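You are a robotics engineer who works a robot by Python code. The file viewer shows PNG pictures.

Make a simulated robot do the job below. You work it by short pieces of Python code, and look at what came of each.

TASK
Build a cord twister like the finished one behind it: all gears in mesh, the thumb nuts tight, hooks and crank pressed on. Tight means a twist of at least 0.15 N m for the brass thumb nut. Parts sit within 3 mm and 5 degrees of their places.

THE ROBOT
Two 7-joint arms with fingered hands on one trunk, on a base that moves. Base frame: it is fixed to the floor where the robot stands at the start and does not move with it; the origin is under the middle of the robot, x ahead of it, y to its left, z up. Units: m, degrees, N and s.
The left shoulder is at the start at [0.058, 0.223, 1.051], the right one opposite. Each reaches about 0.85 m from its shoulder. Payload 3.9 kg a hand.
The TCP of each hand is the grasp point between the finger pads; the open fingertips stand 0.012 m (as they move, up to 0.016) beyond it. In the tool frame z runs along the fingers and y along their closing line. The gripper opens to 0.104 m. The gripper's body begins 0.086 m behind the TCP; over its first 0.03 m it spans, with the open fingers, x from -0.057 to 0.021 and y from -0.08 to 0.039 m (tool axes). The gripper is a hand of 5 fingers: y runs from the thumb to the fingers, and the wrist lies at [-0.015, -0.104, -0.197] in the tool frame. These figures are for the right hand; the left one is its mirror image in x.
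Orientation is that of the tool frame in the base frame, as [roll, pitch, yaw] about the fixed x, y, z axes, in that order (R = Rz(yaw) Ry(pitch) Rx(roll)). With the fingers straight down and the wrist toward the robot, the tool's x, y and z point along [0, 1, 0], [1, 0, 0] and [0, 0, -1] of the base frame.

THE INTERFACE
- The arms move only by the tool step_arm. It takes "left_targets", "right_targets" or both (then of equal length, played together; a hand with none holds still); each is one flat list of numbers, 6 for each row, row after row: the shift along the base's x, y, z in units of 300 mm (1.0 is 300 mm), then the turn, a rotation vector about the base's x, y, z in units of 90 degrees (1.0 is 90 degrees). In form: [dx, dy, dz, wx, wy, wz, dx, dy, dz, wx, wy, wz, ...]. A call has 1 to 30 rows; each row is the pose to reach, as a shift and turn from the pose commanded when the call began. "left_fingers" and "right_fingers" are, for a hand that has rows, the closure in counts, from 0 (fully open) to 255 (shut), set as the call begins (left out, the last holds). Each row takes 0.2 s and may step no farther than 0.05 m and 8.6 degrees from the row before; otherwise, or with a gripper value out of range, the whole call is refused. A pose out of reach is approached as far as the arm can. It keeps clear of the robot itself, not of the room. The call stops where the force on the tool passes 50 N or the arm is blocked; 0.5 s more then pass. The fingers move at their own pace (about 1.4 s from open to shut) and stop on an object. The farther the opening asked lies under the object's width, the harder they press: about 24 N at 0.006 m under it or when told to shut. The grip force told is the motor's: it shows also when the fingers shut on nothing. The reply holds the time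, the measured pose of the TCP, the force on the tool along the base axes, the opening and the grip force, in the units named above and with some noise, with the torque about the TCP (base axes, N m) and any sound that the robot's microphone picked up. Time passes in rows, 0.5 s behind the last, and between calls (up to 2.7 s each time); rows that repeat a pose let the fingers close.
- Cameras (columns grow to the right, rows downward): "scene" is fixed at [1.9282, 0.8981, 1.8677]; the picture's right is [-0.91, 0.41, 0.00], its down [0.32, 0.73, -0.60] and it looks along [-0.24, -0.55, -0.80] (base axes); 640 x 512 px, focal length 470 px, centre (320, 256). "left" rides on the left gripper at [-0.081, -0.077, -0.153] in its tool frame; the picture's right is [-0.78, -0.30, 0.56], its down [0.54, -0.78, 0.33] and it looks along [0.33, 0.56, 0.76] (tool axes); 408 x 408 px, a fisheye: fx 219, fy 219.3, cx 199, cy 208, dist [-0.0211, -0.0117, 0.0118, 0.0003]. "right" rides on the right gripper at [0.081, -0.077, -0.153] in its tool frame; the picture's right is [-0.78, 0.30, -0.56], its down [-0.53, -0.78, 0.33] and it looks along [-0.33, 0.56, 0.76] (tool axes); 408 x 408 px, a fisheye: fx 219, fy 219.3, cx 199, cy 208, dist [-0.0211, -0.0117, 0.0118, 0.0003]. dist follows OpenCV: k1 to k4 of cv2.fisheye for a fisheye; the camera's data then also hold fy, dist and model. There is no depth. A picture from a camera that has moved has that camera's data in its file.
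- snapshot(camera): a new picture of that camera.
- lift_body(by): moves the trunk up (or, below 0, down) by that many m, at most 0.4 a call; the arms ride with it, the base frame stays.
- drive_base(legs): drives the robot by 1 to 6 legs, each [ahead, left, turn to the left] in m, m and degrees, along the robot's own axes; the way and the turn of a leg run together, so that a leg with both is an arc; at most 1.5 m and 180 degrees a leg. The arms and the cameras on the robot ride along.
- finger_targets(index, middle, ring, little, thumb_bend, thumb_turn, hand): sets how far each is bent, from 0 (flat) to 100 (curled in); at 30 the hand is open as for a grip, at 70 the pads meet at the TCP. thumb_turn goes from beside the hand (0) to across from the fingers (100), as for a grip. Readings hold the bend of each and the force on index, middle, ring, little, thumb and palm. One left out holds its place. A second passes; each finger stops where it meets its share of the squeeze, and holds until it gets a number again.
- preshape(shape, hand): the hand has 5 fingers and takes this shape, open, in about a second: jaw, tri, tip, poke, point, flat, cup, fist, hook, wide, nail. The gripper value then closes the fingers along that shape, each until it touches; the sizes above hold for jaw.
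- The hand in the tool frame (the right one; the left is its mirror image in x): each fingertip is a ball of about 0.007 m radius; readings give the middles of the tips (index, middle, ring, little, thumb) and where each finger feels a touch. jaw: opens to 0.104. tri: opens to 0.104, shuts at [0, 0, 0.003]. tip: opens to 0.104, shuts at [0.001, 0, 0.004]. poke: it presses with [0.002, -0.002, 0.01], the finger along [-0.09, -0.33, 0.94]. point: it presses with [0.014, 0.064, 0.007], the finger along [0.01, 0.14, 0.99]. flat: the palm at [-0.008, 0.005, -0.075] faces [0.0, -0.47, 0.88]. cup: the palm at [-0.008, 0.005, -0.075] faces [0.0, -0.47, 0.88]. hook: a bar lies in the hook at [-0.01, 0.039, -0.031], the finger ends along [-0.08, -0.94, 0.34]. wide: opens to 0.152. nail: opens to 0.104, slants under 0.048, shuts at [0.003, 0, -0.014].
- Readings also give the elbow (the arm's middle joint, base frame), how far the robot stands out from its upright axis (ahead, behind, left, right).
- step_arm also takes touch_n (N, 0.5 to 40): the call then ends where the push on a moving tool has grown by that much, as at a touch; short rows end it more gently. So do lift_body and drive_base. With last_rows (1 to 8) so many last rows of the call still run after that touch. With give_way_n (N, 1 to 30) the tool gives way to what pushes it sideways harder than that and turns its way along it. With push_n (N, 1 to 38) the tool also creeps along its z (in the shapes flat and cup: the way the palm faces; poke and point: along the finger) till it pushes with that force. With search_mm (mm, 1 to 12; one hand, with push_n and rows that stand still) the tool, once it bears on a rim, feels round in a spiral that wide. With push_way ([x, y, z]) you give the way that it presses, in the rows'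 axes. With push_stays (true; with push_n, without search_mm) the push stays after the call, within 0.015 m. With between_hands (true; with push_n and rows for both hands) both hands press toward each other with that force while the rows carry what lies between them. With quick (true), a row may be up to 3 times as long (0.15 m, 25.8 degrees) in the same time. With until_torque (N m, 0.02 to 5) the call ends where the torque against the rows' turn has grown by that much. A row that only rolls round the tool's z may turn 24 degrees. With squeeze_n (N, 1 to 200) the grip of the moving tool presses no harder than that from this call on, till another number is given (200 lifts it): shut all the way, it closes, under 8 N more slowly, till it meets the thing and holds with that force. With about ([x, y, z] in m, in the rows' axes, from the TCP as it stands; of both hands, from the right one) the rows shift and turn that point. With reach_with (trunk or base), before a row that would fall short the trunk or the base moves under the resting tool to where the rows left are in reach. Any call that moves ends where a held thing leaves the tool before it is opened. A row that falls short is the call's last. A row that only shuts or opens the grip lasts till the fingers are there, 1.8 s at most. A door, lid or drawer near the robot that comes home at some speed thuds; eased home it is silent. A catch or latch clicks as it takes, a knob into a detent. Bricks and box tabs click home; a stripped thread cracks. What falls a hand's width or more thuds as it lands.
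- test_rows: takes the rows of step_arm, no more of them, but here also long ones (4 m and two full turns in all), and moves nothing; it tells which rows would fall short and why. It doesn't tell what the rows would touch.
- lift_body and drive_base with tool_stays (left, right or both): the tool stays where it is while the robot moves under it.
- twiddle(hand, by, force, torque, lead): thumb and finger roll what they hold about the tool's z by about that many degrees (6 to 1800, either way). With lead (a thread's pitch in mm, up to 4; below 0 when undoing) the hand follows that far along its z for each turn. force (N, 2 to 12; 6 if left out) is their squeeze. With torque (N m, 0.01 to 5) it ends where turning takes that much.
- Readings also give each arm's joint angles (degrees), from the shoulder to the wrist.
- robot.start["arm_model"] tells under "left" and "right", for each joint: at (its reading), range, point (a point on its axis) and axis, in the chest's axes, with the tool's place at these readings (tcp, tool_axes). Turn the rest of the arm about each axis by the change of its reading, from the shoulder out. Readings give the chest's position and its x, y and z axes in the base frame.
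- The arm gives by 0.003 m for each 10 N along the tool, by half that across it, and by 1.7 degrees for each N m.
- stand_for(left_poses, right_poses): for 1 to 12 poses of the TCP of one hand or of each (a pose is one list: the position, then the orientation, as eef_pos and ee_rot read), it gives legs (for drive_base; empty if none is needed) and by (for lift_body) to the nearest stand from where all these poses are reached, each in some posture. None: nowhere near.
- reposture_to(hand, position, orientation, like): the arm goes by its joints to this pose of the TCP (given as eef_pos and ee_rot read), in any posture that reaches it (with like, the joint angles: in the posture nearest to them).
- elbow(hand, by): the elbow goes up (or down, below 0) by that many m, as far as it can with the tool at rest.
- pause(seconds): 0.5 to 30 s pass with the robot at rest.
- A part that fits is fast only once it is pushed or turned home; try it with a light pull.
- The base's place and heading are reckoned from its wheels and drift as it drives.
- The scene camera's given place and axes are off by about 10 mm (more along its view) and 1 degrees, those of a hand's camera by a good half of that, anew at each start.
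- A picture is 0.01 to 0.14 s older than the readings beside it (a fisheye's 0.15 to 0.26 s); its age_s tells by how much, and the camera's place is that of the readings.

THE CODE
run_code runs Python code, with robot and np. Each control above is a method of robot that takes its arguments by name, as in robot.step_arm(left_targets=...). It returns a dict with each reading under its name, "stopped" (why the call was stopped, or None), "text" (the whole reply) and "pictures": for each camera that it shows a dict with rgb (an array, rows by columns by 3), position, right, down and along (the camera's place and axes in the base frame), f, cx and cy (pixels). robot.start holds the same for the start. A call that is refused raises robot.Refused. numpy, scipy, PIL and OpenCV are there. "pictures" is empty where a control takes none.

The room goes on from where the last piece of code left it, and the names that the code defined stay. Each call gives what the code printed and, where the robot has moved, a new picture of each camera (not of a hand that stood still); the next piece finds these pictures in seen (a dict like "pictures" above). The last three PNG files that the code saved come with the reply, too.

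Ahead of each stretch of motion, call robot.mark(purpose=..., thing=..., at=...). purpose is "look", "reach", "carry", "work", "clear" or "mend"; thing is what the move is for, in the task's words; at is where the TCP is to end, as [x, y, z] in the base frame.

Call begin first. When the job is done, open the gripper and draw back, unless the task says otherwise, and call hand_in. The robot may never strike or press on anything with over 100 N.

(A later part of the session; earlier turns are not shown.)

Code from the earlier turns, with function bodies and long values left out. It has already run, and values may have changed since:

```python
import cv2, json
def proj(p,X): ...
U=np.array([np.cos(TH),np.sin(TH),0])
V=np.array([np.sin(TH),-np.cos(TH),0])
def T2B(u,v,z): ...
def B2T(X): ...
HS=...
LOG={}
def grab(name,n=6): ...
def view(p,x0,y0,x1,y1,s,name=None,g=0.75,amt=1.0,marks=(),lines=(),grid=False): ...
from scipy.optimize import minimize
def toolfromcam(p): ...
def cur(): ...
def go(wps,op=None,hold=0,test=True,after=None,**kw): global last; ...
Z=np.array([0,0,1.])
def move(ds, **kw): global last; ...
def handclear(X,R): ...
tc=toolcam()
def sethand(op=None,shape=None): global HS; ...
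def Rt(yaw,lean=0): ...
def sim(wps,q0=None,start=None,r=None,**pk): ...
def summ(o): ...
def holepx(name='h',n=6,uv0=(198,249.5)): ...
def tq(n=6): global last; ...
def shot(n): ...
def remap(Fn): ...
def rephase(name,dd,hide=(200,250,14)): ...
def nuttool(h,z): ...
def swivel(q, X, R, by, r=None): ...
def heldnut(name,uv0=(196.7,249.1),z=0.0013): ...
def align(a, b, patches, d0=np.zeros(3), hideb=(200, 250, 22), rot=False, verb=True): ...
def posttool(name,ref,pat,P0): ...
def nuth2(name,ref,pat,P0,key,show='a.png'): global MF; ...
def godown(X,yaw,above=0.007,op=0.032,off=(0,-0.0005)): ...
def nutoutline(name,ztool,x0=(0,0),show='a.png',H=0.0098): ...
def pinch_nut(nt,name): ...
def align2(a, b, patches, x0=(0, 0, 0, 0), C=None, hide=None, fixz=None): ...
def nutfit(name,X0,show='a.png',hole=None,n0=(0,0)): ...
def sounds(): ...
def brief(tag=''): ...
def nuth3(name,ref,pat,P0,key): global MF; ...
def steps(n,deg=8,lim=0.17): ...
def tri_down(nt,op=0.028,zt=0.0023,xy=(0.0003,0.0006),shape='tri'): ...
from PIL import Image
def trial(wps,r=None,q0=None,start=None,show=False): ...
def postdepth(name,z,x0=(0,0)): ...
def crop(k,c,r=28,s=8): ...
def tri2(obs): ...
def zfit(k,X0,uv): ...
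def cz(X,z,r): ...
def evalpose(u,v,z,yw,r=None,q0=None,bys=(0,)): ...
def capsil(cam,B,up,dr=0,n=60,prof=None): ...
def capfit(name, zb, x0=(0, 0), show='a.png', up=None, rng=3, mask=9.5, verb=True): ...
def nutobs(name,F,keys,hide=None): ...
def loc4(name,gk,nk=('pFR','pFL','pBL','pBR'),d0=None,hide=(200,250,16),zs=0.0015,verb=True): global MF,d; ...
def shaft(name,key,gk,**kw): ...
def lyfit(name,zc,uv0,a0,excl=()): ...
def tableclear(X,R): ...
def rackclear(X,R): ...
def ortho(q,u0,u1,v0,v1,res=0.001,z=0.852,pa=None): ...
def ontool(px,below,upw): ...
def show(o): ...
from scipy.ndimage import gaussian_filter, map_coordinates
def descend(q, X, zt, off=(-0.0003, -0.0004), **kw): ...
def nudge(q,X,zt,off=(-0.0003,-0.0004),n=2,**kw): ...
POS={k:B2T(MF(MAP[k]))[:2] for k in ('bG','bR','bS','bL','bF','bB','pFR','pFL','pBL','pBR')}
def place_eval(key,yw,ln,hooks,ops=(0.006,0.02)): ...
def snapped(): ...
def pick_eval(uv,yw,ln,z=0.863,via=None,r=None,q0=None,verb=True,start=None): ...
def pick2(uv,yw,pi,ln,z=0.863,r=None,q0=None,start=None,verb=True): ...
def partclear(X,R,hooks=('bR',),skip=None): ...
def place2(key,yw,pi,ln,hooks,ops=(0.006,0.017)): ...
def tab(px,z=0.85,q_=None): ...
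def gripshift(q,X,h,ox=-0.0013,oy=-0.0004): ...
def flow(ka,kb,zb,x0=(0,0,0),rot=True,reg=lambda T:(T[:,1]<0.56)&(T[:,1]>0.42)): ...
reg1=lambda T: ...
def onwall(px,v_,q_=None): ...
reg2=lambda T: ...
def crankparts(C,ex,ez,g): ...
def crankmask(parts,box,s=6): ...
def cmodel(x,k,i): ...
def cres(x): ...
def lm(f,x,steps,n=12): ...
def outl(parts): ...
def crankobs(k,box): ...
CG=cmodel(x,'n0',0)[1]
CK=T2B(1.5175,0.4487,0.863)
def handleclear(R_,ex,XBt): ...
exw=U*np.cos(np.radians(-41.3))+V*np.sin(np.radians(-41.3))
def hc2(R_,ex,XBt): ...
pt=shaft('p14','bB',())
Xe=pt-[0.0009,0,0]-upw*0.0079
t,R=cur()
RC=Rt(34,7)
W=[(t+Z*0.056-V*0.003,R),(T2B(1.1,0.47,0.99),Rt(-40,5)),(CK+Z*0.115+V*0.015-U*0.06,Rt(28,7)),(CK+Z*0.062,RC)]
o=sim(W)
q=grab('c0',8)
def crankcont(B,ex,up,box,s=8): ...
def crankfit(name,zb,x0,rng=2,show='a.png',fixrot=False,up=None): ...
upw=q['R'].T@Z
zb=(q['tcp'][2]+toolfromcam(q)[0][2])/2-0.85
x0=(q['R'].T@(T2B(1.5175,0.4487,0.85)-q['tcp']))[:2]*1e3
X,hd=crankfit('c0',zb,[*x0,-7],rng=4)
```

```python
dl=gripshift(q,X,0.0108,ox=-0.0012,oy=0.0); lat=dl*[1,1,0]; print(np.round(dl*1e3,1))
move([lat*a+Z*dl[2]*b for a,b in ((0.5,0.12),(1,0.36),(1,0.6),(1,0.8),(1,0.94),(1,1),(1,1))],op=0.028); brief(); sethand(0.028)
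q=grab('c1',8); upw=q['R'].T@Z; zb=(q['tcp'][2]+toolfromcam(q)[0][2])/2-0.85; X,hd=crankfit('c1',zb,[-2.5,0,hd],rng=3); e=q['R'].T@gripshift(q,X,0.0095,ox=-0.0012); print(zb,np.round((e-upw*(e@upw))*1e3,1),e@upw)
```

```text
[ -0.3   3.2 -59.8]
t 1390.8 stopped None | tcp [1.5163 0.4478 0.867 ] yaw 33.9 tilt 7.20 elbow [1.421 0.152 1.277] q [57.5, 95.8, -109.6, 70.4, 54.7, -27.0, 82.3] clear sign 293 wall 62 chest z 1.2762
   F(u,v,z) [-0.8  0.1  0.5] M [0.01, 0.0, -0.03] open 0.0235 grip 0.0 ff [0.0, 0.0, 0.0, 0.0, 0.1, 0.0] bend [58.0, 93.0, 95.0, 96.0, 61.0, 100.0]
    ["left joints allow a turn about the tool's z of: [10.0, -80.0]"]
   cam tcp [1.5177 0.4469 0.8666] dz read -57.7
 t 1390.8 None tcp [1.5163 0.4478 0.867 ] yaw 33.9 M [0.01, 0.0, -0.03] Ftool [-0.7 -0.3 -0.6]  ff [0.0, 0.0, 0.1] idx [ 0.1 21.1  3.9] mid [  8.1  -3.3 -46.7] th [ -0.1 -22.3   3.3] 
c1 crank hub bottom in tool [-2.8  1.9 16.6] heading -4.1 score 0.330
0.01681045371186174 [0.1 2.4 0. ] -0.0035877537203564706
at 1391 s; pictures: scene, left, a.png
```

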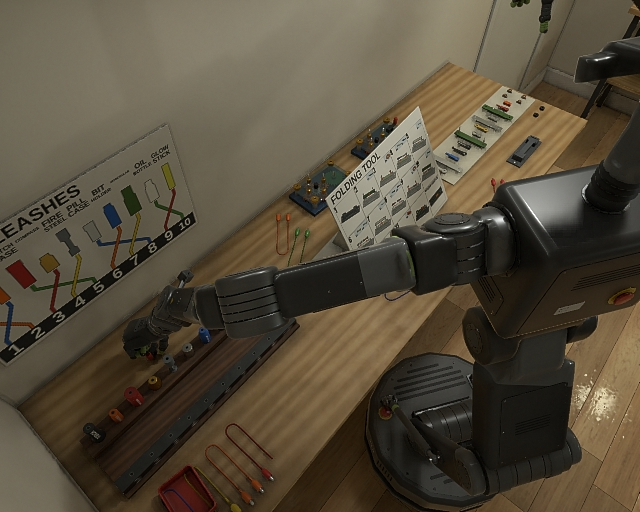

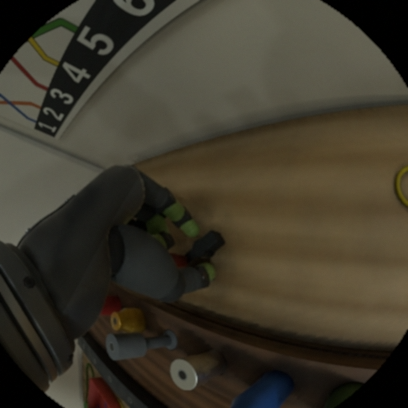

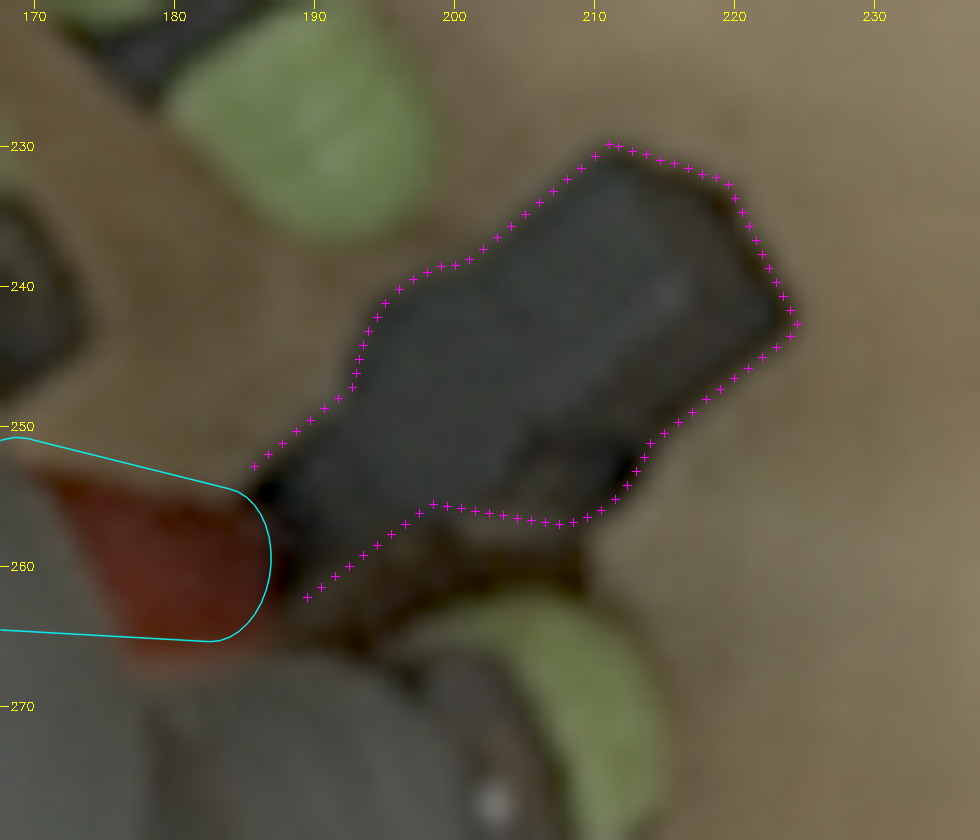

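```python
dl=q['R']@np.array([-0.0001,0.0015,0]); dl[2]=-0.0027
move([dl,dl]); brief()
q=grab('c2',8); reg3=lambda T:(T[:,1]<0.56)&(T[:,1]>0.43); fl=flow('c1','c2',0.016,q['R'].T@dl*1e3,reg=reg3); print(fl); dz=fl[0][:3]@upw*1e-3
zr=(q['tcp'][2]+toolfromcam(q)[0][2])/2-0.85; zb=(zr+0.0168+dz+0.0145+dz)/3; print('dz',dz,'read',zr,'est',zb)
X,hd=crankfit('c2',zb,[-2.5,0,-6.5],rng=2,fixrot=True); e=q['R'].T@gripshift(q,X,0.0095,ox=-0.0012); print(zb,np.round((e-upw*(e@upw))*1e3,1),e@upw)
```

```text
t 1392.0 stopped None | tcp [1.5178 0.4488 0.8636] yaw 33.9 tilt 7.20 elbow [1.421 0.154 1.276] q [57.2, 95.3, -110.0, 69.6, 55.0, -26.4, 82.5] clear sign 292 wall 59 chest z 1.2762
   F(u,v,z) [-0.5 -0.2 -0.2] M [-0.03, -0.02, 0.02] open 0.0235 grip 0.1 ff [0.0, 0.0, 0.0, 0.0, 0.0, 0.0] bend [58.0, 93.0, 95.0, 96.0, 61.0, 100.0]
    ["left joints allow a turn about the tool's z of: [10.0, -80.0]"]
   cam tcp [1.5193 0.4463 0.863 ] dz read -3.4
 t 1392.0 None tcp [1.5178 0.4488 0.8636] yaw 33.9 M [-0.03, -0.02, 0.02] Ftool [-0.3 -0.4  0.2]  ff [0.0, 0.0, 0.0] idx [ 0.1 21.1  3.9] mid [  8.1  -3.3 -46.7] th [ -0.1 -22.3   3.3] 
(array([-0.47,  1.04,  3.97,  0.02,  0.01, -0.02]), 6942, 0.2)
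dz -0.003995795156451481 read 0.013276403000207826 est 0.012194937562434956
c2 crank hub bottom in tool [-2.6  0.3 12. ] heading -6.3 score 0.329
0.012194937562434956 [-0.4  0.7 -0. ] 0.0010271579010169604
at 1392 s; pictures: scene, a.png
```

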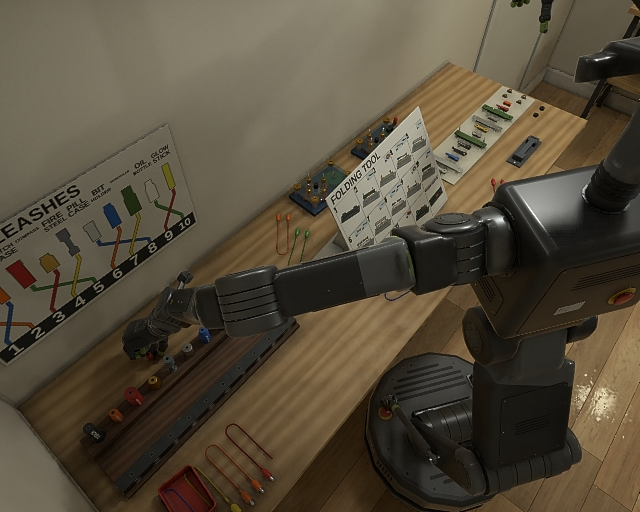

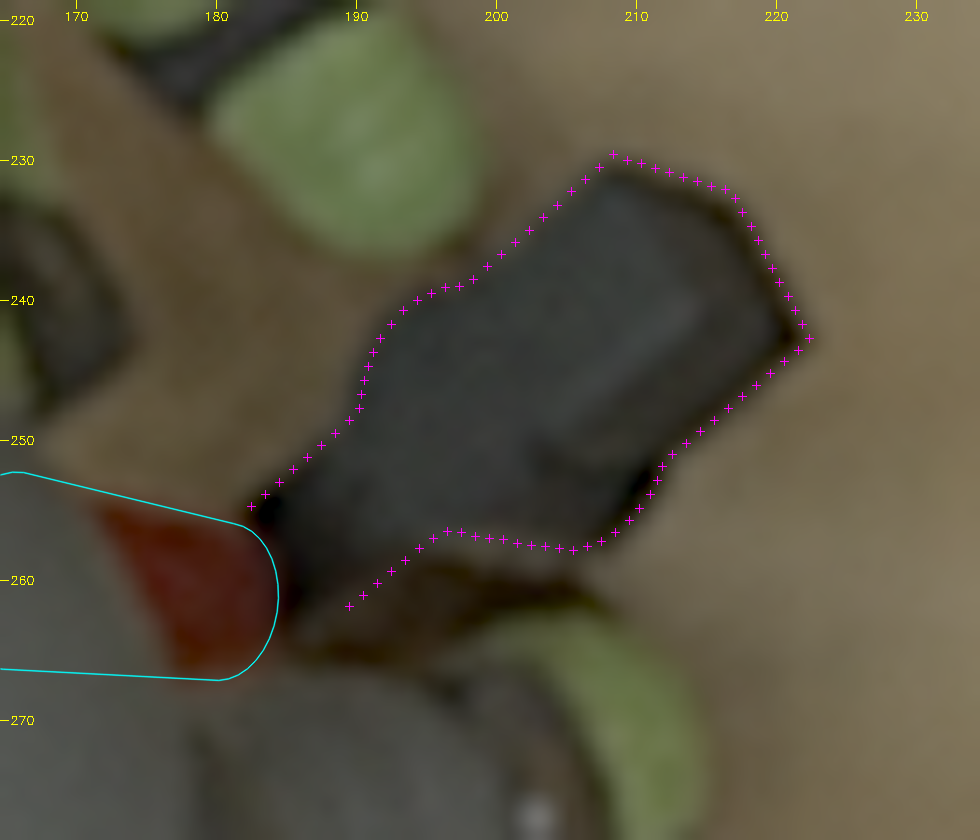

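```python
move([[0,0,0.0004]]*3,left_fingers=255,squeeze_n=6); brief()
q=grab('c3',8); fl=flow('c2','c3',0.0128,(0,0,0),reg=reg3); print(fl); zb=0.0128+fl[0][:3]@upw*1e-3
X,hd=crankfit('c3',zb,[-2.2,0,-6.5],rng=2); e=q['R'].T@gripshift(q,X,0.0095,ox=-0.0006); print(zb,np.round((e-upw*(e@upw))*1e3,1),e@upw)
```

```text
t 1393.7 stopped None | tcp [1.5176 0.4489 0.864 ] yaw 33.9 tilt 7.20 elbow [1.421 0.154 1.276] q [57.2, 95.3, -109.9, 69.7, 55.1, -26.4, 82.4] clear sign 292 wall 59 chest z 1.2762
   F(u,v,z) [ 0.6 -0.5 -0.9] M [0.01, 0.01, -0.01] open 0.0118 grip 6.5 ff [5.8, 0.1, 0.0, 0.0, 5.9, 0.0] bend [65.0, 98.0, 100.0, 100.0, 66.0, 100.0]
    ["left joints allow a turn about the tool's z of: [10.0, -80.0]", 'left_mean force: [-0.16, -0.07, 0.21]', 'left_touch: [[-0.0026, 0.0081, 0.0046], -, -, -, [-0.0016, -0.0064, 0.0028]]']
   cam tcp [1.5191 0.4464 0.8634] dz read 0.4
 t 1393.7 None tcp [1.5176 0.4489 0.864 ] yaw 33.9 M [0.01, 0.01, -0.01] Ftool [ 0.7 -0.1  1. ] [-0.1 -0.1 -0.2] ff [5.8, 0.1, 5.9] idx [-0.4 12.2  4.3] mid [  7.7  -3.1 -55.1] th [  0.6 -13.1   2.9]  [[-0.0026, 0.0081, 0.0046], -, -, -, [-0.0016, -0.0064, 0.0028]]
(array([ 0.98, -0.1 , -1.19,  0.01,  0.06, -0.03]), 7063, 0.18)
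c3 crank hub bottom in tool [-3.7  1.5 13.8] heading -3.9 score 0.462
0.014103268108682909 [-1.8  1.9 -0.2] -0.0009557680573162217
at 1394 s; pictures: scene, left, a.png
```

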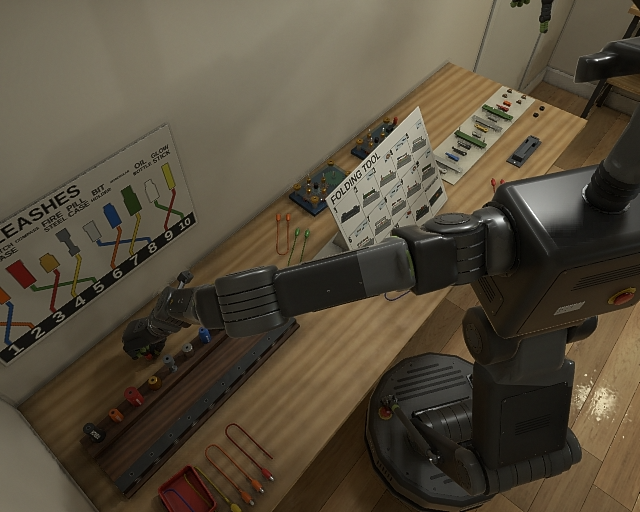

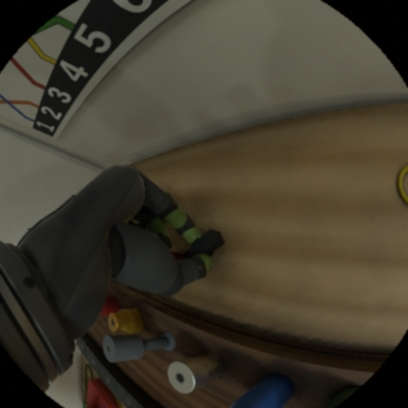

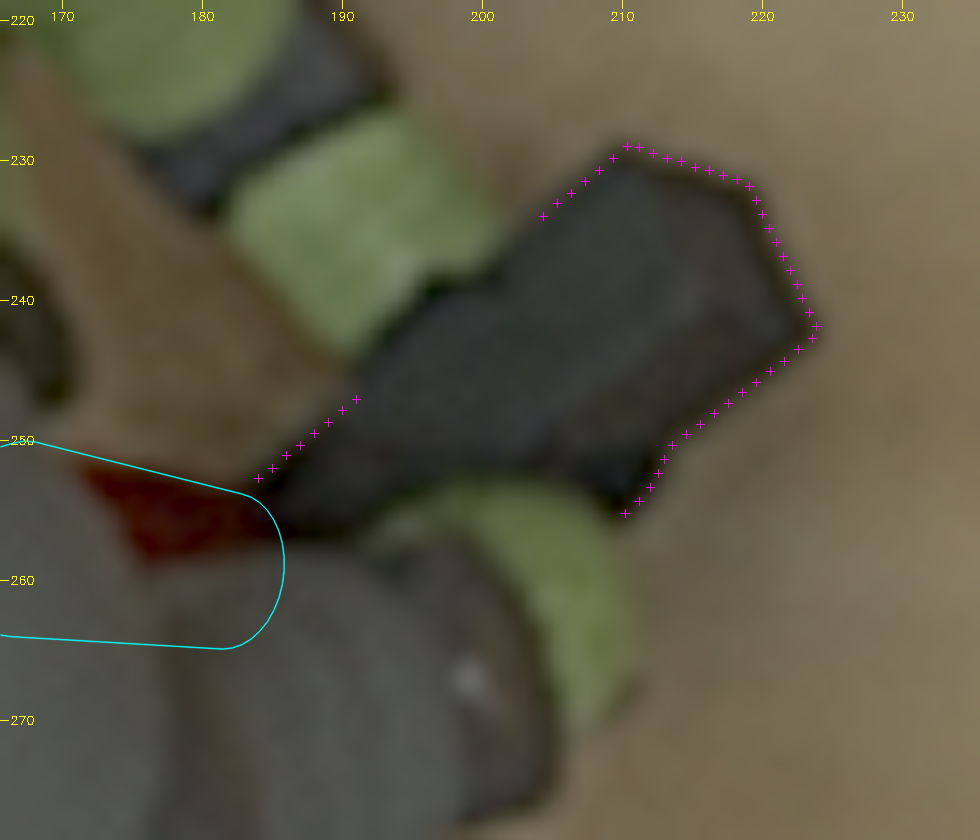

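```python
XB=np.array([-0.0039,0.0009,0.0135]); t,R=cur(); sethand(0.012)
for yw in (-62,-68,-74):
    Rp=Rt(yw,7.2); Xs=T2B(*POS['bG'],0.8936)-Rp@XB
    W=[(t+Z*0.055+V*0.005,R),(T2B(1.43,0.47,0.97),Rt(22,7.2)),(T2B(1.08,0.478,0.98),Rt(-48,7.2)),(Xs+Z*0.062+U*0.012+V*0.003,Rt(yw,7.2)),(Xs+Z*0.03,Rp)]
    o=sim(W); o2=sim(W+[(Xs,Rp)]); sethand(0.022); b=partclear(Xs,Rp,('bR','bL','bF','bB'),'bG'); sethand(0.012); print(yw,len(o),summ(o),'|',summ(o2[-2:]),'|',b)
    if yw==-68: show(o); print([partclear(T2B(*x[5]),Rt(x[6],7.2),('bR','bL','bF','bB'),'bG') for x in o[-6:]])
```

```text
-62 22 sign 17 wall 29 self 279 err 0.000 lim 40 endq [ 70  42 -83  74  64 -44  11] | sign 10 wall 32 self 274 err 0.000 lim 63 endq [ 68  40 -84  71  63 -41  11] | pBR 10.1 bR 10.7
-68 22 sign 21 wall 29 self 280 err 0.000 lim 40 endq [ 70  42 -83  72  71 -43   0] | sign 12 wall 32 self 274 err 0.000 lim 63 endq [ 68  40 -84  69  70 -40  -1] | bR 8.1 pBR 10.9
    [1.519 0.448 0.885] 34 [  58   98 -107   72   57  -29   77] [1.43 0.14 1.28] [299.  61.] 360 0.0
    [1.509 0.453 0.918] 33 [  60  102 -102   76   58  -35   72] [1.44 0.13 1.29] [304.  57.] 358 0.0
    [1.481 0.459 0.94 ] 29 [ 62 104 -98  82  57 -39  68] [1.44 0.12 1.3 ] [286.  51.] 356 0.0
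    [1.448 0.466 0.959] 24 [ 63 104 -94  87  56 -42  65] [1.45 0.11 1.3 ] [256.  45.] 355 0.0
    [1.413 0.47  0.969] 19 [ 63 104 -91  91  55 -44  62] [1.45 0.11 1.3 ] [225.  42.] 355 0.0
    [1.377 0.471 0.972] 11 [ 64 104 -90  95  54 -43  59] [1.44 0.12 1.3 ] [192.  43.] 356 0.0
    [1.34  0.472 0.973] 4 [ 64 103 -89  98  54 -42  56] [1.44 0.12 1.3 ] [161.  43.] 357 0.0
    [1.303 0.473 0.974] -3 [ 64 101 -88 100  54 -41  51] [1.44 0.13 1.3 ] [133.  43.] 358 0.0
    [1.267 0.474 0.975] -11 [ 64  99 -87 102  55 -41  46] [1.43 0.14 1.29] [107.  43.] 359 0.0
    [1.23  0.475 0.976] -18 [ 64  97 -86 103  57 -40  41] [1.43 0.15 1.28] [83. 40.] 356 0.0
    [1.193 0.475 0.977] -25 [ 65  94 -85 103  59 -40  34] [1.42 0.16 1.28] [63. 39.] 350 0.0
    [1.157 0.476 0.978] -33 [ 65  90 -84 102  62 -40  27] [1.41 0.18 1.27] [47. 36.] 339 0.0
    [1.12  0.477 0.979] -40 [ 66  86 -83 101  66 -40  20] [1.39 0.19 1.26] [37. 32.] 332 0.0
    [1.083 0.478 0.979] -47 [ 67  82 -82  99  70 -40  12] [1.38 0.21 1.25] [34. 30.] 328 0.0
    [1.045 0.478 0.979] -51 [ 68  77 -82  98  69 -42  11] [1.36 0.23 1.24] [31. 29.] 327 0.0
    [1.006 0.477 0.977] -54 [ 69  72 -82  96  68 -43  11] [1.33 0.24 1.23] [28. 29.] 325 0.0
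    [0.967 0.477 0.975] -57 [ 70  66 -82  93  68 -44  10] [1.3  0.26 1.23] [26. 29.] 320 0.0
    [0.928 0.477 0.974] -60 [ 71  60 -82  89  69 -45   8] [1.27 0.27 1.22] [24. 29.] 312 0.0
    [0.889 0.477 0.972] -63 [ 72  54 -82  85  70 -46   5] [1.24 0.28 1.21] [22. 29.] 305 0.0
    [0.851 0.476 0.969] -66 [ 72  48 -82  79  71 -46   2] [1.21 0.29 1.21] [21. 29.] 295 0.0
    [0.821 0.475 0.954] -68 [ 72  43 -83  74  72 -44   0] [1.18 0.29 1.2 ] [21. 31.] 284 0.0
    [0.815 0.473 0.937] -68 [ 70  42 -83  72  71 -43   0] [1.17 0.29 1.19] [26. 32.] 280 0.0
['bL 48.1 pBL 68.8', 'bL 37.2 bB 46.9', 'bL 37.6 bR 37.8', 'bR 32.6 bF 43.1', 'bR 23.3 pBR 47.1', 'bR 18.3 pBR 31.7']
-74 22 sign 26 wall 28 self 279 err 0.000 lim 40 endq [ 70  41 -82  70  78 -42 -12] | sign 13 wall 32 self 274 err 0.000 lim 63 endq [ 68  40 -83  67  78 -39 -14] | bR 5.9 pBR 11.9
at 1394 s; pictures: none, as the robot has not moved
```

```python
yw=-66; Rp=Rt(yw,7.2); Xs=T2B(*POS['bG'],0.8936)-Rp@XB
W=[(t+Z*0.055+V*0.005,R),(T2B(1.43,0.47,0.97),Rt(22,7.2)),(T2B(1.08,0.478,0.98),Rt(-48,7.2)),(Xs+Z*0.062+U*0.012+V*0.003,Rt(yw,7.2)),(Xs+Z*0.032,Rp)]
robot.mark(purpose='carry',thing='crank',at=[float(x) for x in Xs])
go(W,hold=1); brief()
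q=grab('c4',8); upw=q['R'].T@Z; pt=shaft('c4','bG',()); X,hd=crankfit('c4',0.0139,[-3.7,1.2,-4.5],rng=1)
ims=[view(LOG[k],165,220,235,280,11,None,g=0.55,amt=1.2,grid=True,marks=[proj(tc,pt)]) for k in ('c3','c4')]
Image.fromarray(np.hstack(ims)).save('b.png')
```

```text
t 1398.7 stopped None | tcp [0.8127 0.4738 0.9409] yaw -65.9 tilt 7.00 elbow [1.172 0.291 1.197] q [71.3, 42.1, -84.1, 73.6, 68.9, -42.9, 3.9] clear sign 24 wall 31 chest z 1.2766
   F(u,v,z) [-0.1 -0.   0.2] M [0.01, 0.03, 0.01] open 0.0105 grip 6.4 ff [5.5, 0.0, 0.1, 0.1, 5.8, 0.0] bend [65.0, 100.0, 100.0, 100.0, 67.0, 100.0]
    ["left joints allow a turn about the tool's z of: [60.0, -130.0]", 'left_touch: [[-0.0016, 0.0077, 0.0041], -, -, -, [-0.0027, -0.0071, 0.0029]]']
   cam tcp [0.8127 0.473  0.9385] yaw -66.0 z axis [ 0.1101  0.0491 -0.9927]
 t 1398.7 None tcp [0.8127 0.4738 0.9409] yaw -65.9 M [0.01, 0.03, 0.01] Ftool [-0.   0.1 -0.2]  ff [5.5, 0.0, 5.8] idx [-0.4 12.2  4.3] mid [  8.3  -2.6 -60.1] th [ -1.4 -13.3   2.6]  [[-0.0016, 0.0077, 0.0041], -, -, -, [-0.0027, -0.0071, 0.0029]]
map shift [-6.7   6.06  0.26] rot -0.79 {'pFR': [0.01, 0.0], 'pFL': [-0.06, -0.11], 'pBL': [0.07, 0.12]}
bG top in tool [-5.4 -1.8 36.3] px [221.8 254.6]
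c4 crank hub bottom in tool [-4.5  1.7 13.5] heading -5.7 score 0.486
at 1399 s; pictures: scene, left, a.png, b.png
```

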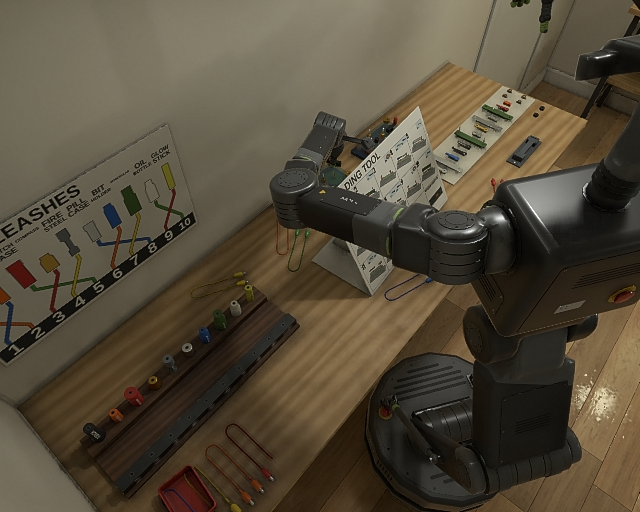

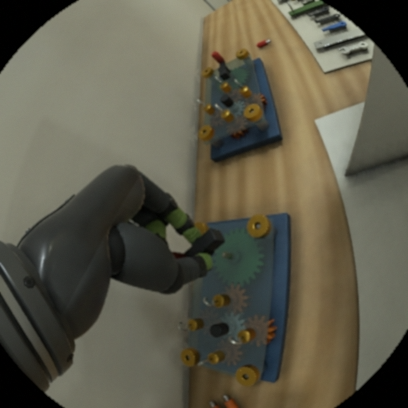

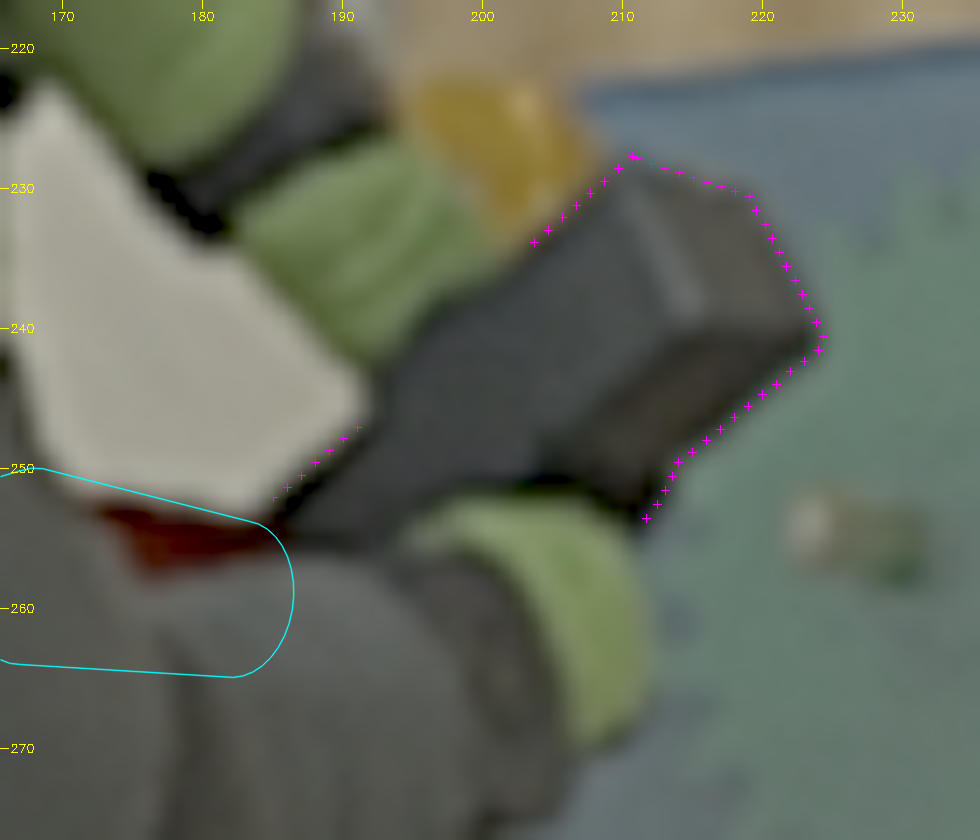

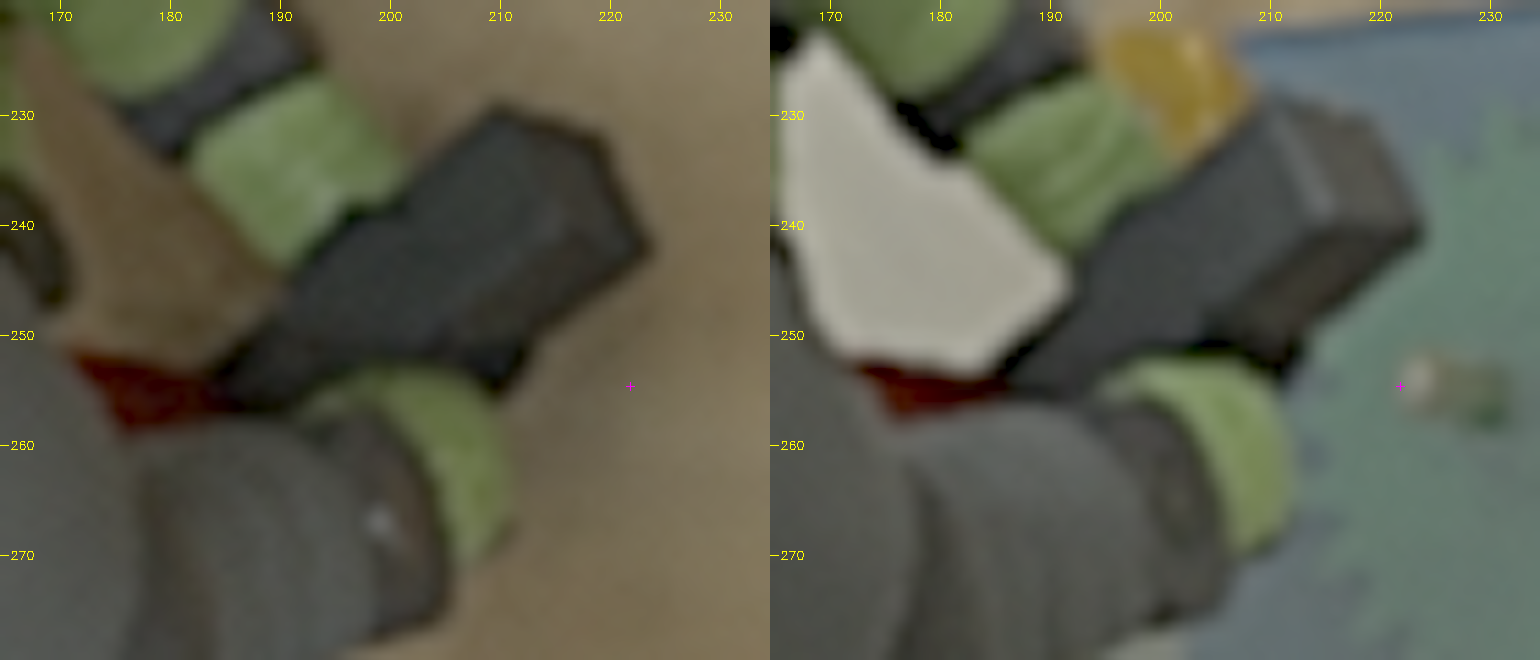

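```python
XB=np.array([-0.0047,0.0009,0.0127]); BI=np.array([0.0013,0.0001,0]); e=pt-BI-XB; eh=e-upw*(e@upw); lat=q['R']@eh; print(np.round(eh*1e3,1),e@upw)
move([lat*a-Z*z_ for a,z_ in ((0.7,0.008),(1,0.0155),(1,0.019),(1,0.019))]); brief()
q=grab('c5',8); pt=shaft('c5','bG',()); X,hd=crankfit('c5',0.0132,[-4.6,1.0,-5.5],rng=1,show=None)
e=pt-BI-XB; print('horizontal',np.round((e-upw*(e@upw))*1e3,1),'down',-e@upw)
view(q,175,220,245,280,14,'a.png',g=0.55,amt=1.2,grid=True,marks=[proj(tc,pt-BI),proj(tc,pt-BI-upw*0.0108),proj(tc,XB),proj(tc,XB-upw*0.004)])
```

```text
[ 0.9 -2.8  0.1] -0.023714303288630657
t 1399.9 stopped None | tcp [0.8152 0.4753 0.9213] yaw -65.9 tilt 7.00 elbow [1.172 0.287 1.188] q [69.3, 41.8, -84.1, 72.3, 68.3, -40.8, 3.4] clear sign 21 wall 30 chest z 1.2766
   F(u,v,z) [ 0.1  0.3 -0.3] M [0.02, -0.02, 0.02] open 0.0113 grip 5.5 ff [5.7, 0.1, 0.0, 0.1, 5.9, 0.0] bend [65.0, 100.0, 100.0, 100.0, 66.0, 100.0]
    ["left joints allow a turn about the tool's z of: [60.0, -130.0]", 'left_touch: [[-0.002, 0.0084, 0.004], -, -, -, [-0.0016, -0.0073, 0.0037]]']
   cam tcp [0.8166 0.4735 0.9196] dz read -19.6
 t 1399.9 None tcp [0.8152 0.4753 0.9213] yaw -65.9 M [0.02, -0.02, 0.02] Ftool [ 0.2 -0.   0.3]  ff [5.7, 0.1, 5.9] idx [-0.8 13.2  3.4] mid [  8.3  -2.6 -60.1] th [  0.5 -13.1   3.4]  [[-0.002, 0.0084, 0.004], -, -, -, [-0.0016, -0.0073, 0.0037]]
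map shift [-6.71  5.88 -0.23] rot -0.86 {'pFR': [-0.01, -0.02], 'pFL': [-0.07, -0.05], 'pBL': [0.1, 0.08]}
bG top in tool [-5.3  1.5 17.8] px [211.  248.1]
c5 crank hub bottom in tool [-4.3  1.3 12.8] heading -4.1 score 0.431
horizontal [-1.3  0.5 -0.2] down 0.00529983462049637
at 1400 s; pictures: scene, left, a.png
```

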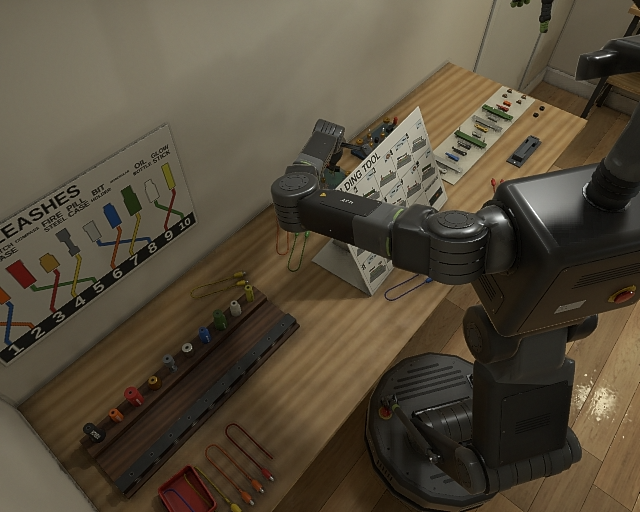

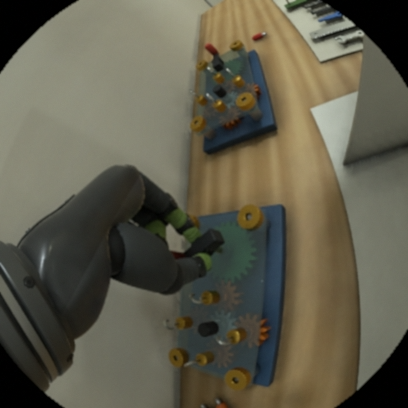

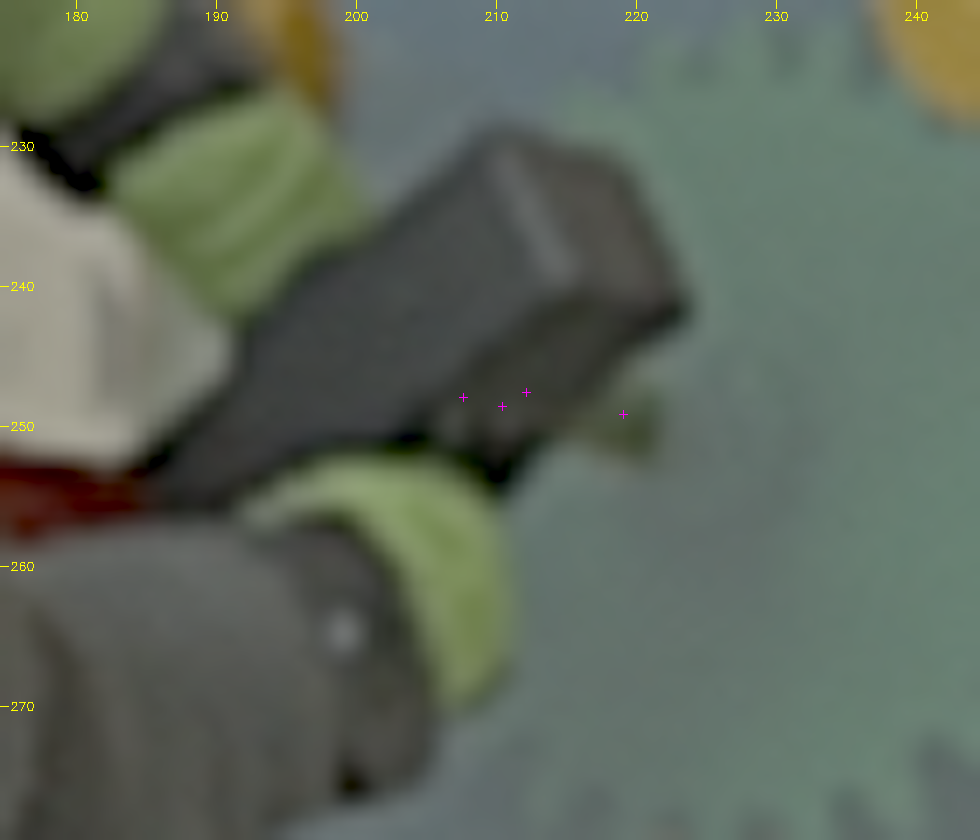

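```python
lat=q['R']@np.array([-0.0013,0.0002,0]); lat[2]=0
robot.mark(purpose='work',thing='crank',at=[float(x) for x in cur()[0]-Z*0.0135])
move([lat-Z*z_ for z_ in (0.0015,0.004,0.0065,0.009,0.011,0.013,0.015)],touch_n=4); brief()
q=grab('c6',8); pt=shaft('c6','bG',()); X,hd=crankfit('c6',0.0132,[-4.6,1.0,-5.5],rng=1,show=None); e=pt-BI-XB; print('horizontal',np.round((e-upw*(e@upw))*1e3,1),'down',-e@upw)
ims=[view(LOG[k],170,220,235,280,12,None,g=0.55,amt=1.2,grid=True) for k in ('c5','c6')]
Image.fromarray(np.hstack(ims)).save('b.png')
```

```text
t 1401.6 stopped None | tcp [0.8161 0.4737 0.907 ] yaw -65.9 tilt 7.00 elbow [1.169 0.283 1.183] q [67.9, 41.0, -84.2, 71.0, 67.8, -39.3, 3.0] clear sign 13 wall 31 chest z 1.2766
   F(u,v,z) [0.1 0.1 0.1] M [0.0, 0.01, 0.0] open 0.0111 grip 6.6 ff [5.9, 0.0, 0.0, 0.0, 6.1, 0.1] bend [65.0, 100.0, 100.0, 100.0, 66.0, 100.0]
    ["left joints allow a turn about the tool's z of: [60.0, -130.0]", 'left_touch: [[-0.0019, 0.0083, 0.0028], -, -, -, [-0.0002, -0.0064, 0.0034]]']
   cam tcp [0.8159 0.4726 0.9058] dz read -14.3
 t 1401.6 None tcp [0.8161 0.4737 0.907 ] yaw -65.9 M [0.0, 0.01, 0.0] Ftool [ 0.2 -0.  -0.1]  ff [5.9, 0.0, 6.1] idx [-0.8 13.2  3.4] mid [  8.3  -2.6 -60.1] th [ -0.2 -12.6   2.5]  [[-0.0019, 0.0083, 0.0028], -, -, -, [-0.0002, -0.0064, 0.0034]]
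map shift [-7.05  6.24 -0.72] rot -0.99 {'pFR': [-0.01, -0.06], 'pFL': [-0.12, -0.04], 'pBL': [0.16, 0.12]}
bG top in tool [-2.5  1.6  4.7] px [200.5 246.6]
c6 crank hub bottom in tool [-4.4  1.7 12.8] heading -1.5 score 0.516
horizontal [-0.1  0.6 -0. ] down -0.008036079471466027
at 1402 s; pictures: scene, left, b.png
```

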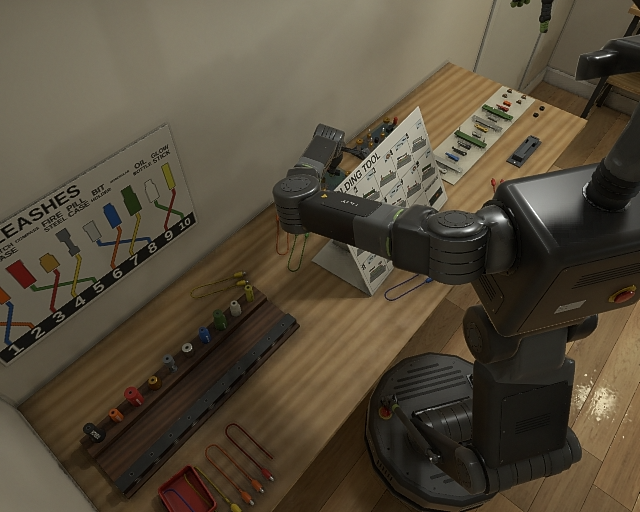

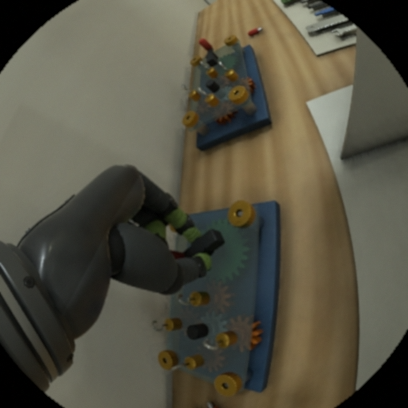

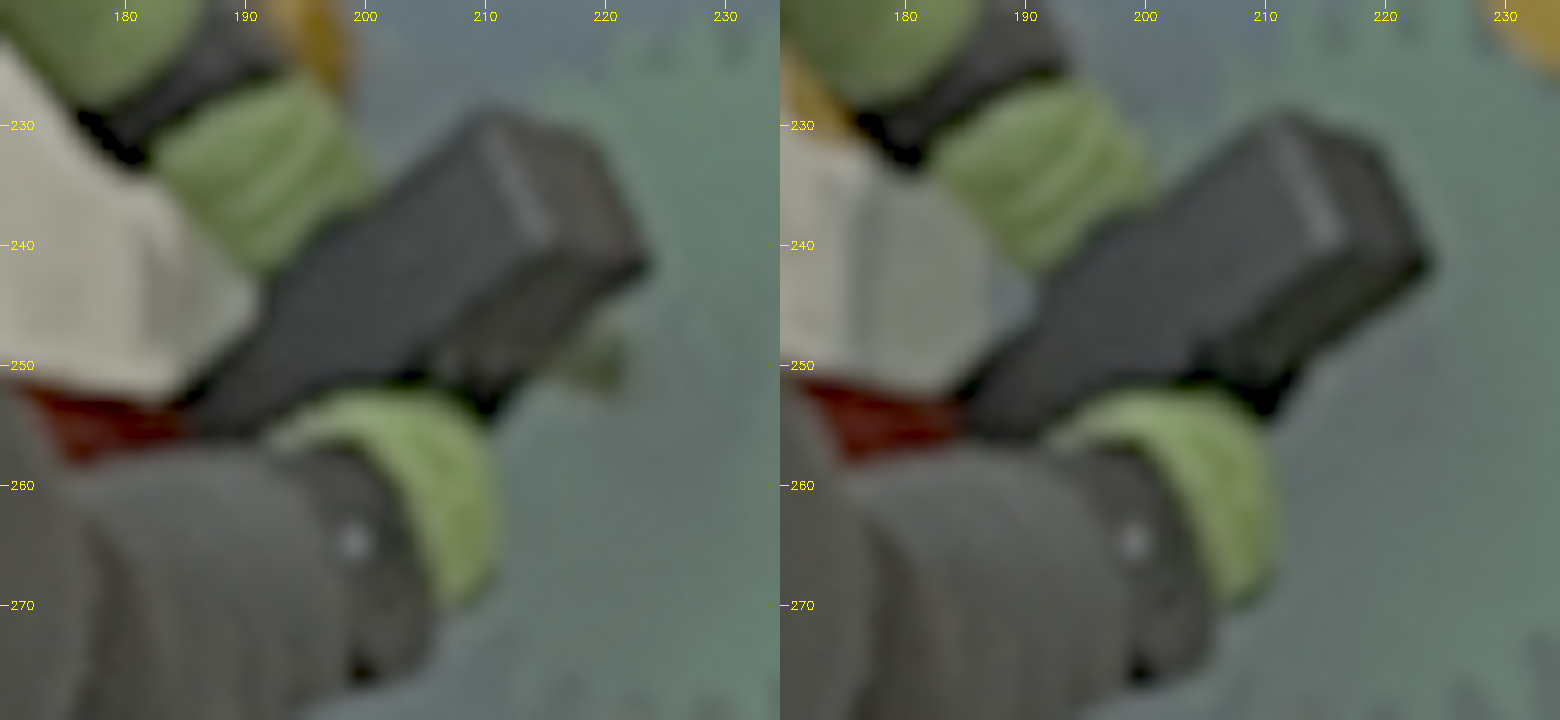

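```python
move([-Z*z_ for z_ in (0.002,0.0035)],touch_n=5); brief()
q=grab('c7',8); pt=shaft('c7','bG',()); X,hd=crankfit('c7',0.0128,[-4.4,1.4,-3],rng=1,show=None); e=pt-BI-X; print('horizontal',np.round((e-upw*(e@upw))*1e3,1),'down',-e@upw)
ims=[view(LOG[k],170,220,235,280,12,None,g=0.55,amt=1.2,grid=True) for k in ('c6','c7')]
Image.fromarray(np.hstack(ims)).save('b.png')
```

```text
t 1402.4 stopped None | tcp [0.8143 0.4733 0.9035] yaw -65.9 tilt 7.00 elbow [1.169 0.285 1.18 ] q [67.7, 40.8, -84.1, 70.6, 67.8, -39.0, 2.9] clear sign 11 wall 32 chest z 1.2769
   F(u,v,z) [ 0.8 -0.1  3.1] M [0.01, -0.05, 0.02] open 0.0119 grip 5.9 ff [5.6, 0.1, 0.0, 0.0, 6.4, 0.0] bend [65.0, 100.0, 100.0, 100.0, 66.0, 100.0]
    ["left joints allow a turn about the tool's z of: [50.0, -130.0]", 'heard: snap', 'left_touch: [[-0.002, 0.0076, 0.0024], -, -, -, [-0.0012, -0.0069, 0.0016]]']
   cam tcp [0.8163 0.473  0.9042] dz read -3.5
 t 1402.4 None tcp [0.8143 0.4733 0.9035] yaw -65.9 M [0.01, -0.05, 0.02] Ftool [ 0.6 -0.8 -3.1]  ff [5.6, 0.1, 6.4] idx [-0.6 12.3  5.2] mid [  8.3  -2.6 -60.1] th [ -0.2 -12.6   2.5]  [[-0.002, 0.0076, 0.0024], -, -, -, [-0.0012, -0.0069, 0.0016]]
   !! ['heard: snap']
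map shift [-6.79  5.86  0.35] rot -0.93 {'pFR': [0.01, -0.06], 'pFL': [-0.15, -0.06], 'pBL': [0.16, 0.17]}
bG top in tool [-3.   1.5  2. ] px [199.2 245.9]
c7 crank hub bottom in tool [-4.2  2.3 12.4] heading -1.7 score 0.505
horizontal [-1.4 -0.9 -0.2] down -0.010323383897084495
at 1402 s; pictures: scene, b.png
```

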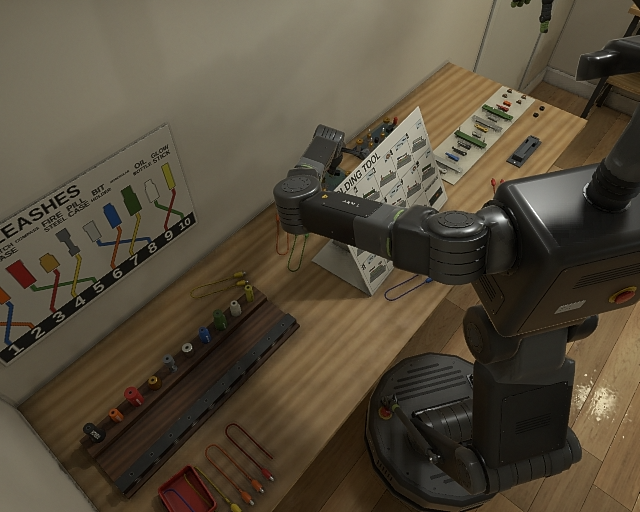

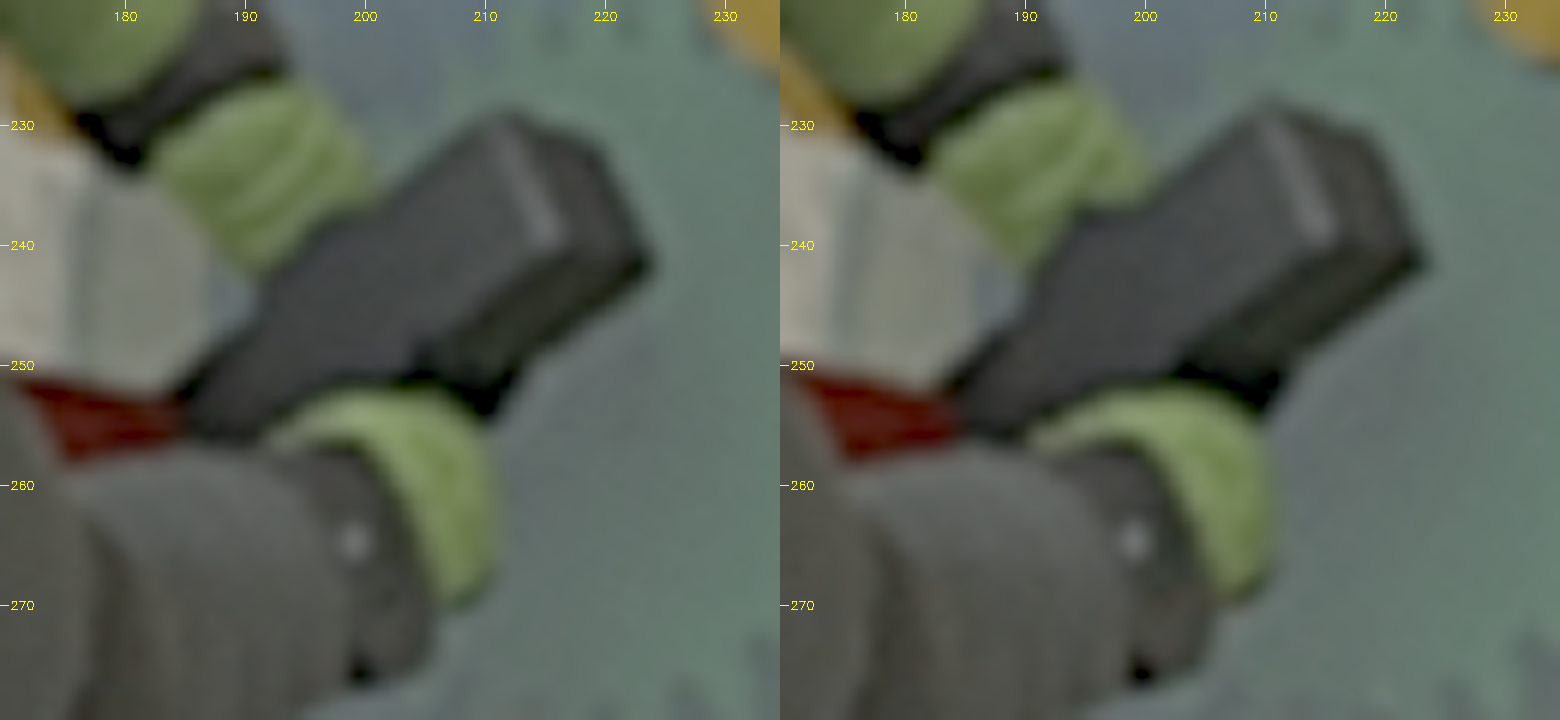

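```python
move([Z*z_ for z_ in (0.002,0.004,0.0055,0.0068,0.008,0.008)],touch_n=5.2); brief()
q=grab('c8',8); pt=shaft('c8','bG',()); Xe=pt-BI-upw*0.0085; X,hd=crankfit('c8',-Xe@upw,[*Xe[:2]*1e3,-2],rng=1,show=None); print('expected',np.round(Xe*1e3,1))
ims=[view(LOG[k],170,220,235,280,12,None,g=0.55,amt=1.2,grid=True) for k in ('c7','c8')]
Image.fromarray(np.hstack(ims)).save('b.png')
```

```text
t 1403.8 stopped None | tcp [0.8159 0.4729 0.9088] yaw -65.9 tilt 7.00 elbow [1.169 0.285 1.182] q [68.0, 41.3, -84.0, 71.5, 67.6, -39.8, 3.3] clear sign 14 wall 32 chest z 1.2764
   F(u,v,z) [-1.1  1.1 -5. ] M [-0.04, 0.01, -0.05] open 0.0115 grip 5.7 ff [5.8, 0.0, 0.1, 0.0, 4.5, 0.0] bend [65.0, 100.0, 100.0, 100.0, 66.0, 100.0]
    ["left joints allow a turn about the tool's z of: [60.0, -130.0]", 'left_touch: [[-0.0019, 0.0086, 0.0036], -, -, -, [-0.0013, -0.0067, 0.003]]']
   cam tcp [0.8174 0.4722 0.9083] dz read 5.3
 t 1403.8 None tcp [0.8159 0.4729 0.9088] yaw -65.9 M [-0.04, 0.01, -0.05] Ftool [-0.1  1.5  5. ]  ff [5.8, 0.0, 4.5] idx [-1.6 13.   3.5] mid [  8.3  -2.6 -60.1] th [ -0.2 -12.6   2.5]  [[-0.0019, 0.0086, 0.0036], -, -, -, [-0.0013, -0.0067, 0.003]]
map shift [-5.74  5.39  1.4 ] rot -0.91 {'pFR': [0.02, -0.03], 'pFL': [-0.13, -0.12], 'pBL': [0.14, 0.19]}
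bG top in tool [-3.   1.6  5.1] px [201.2 246.4]
c8 crank hub bottom in tool [-4.6  1.8 13.6] heading -1.3 score 0.509
expected [-5.4  1.5 13.5]
at 1404 s; pictures: scene, left, b.png
```

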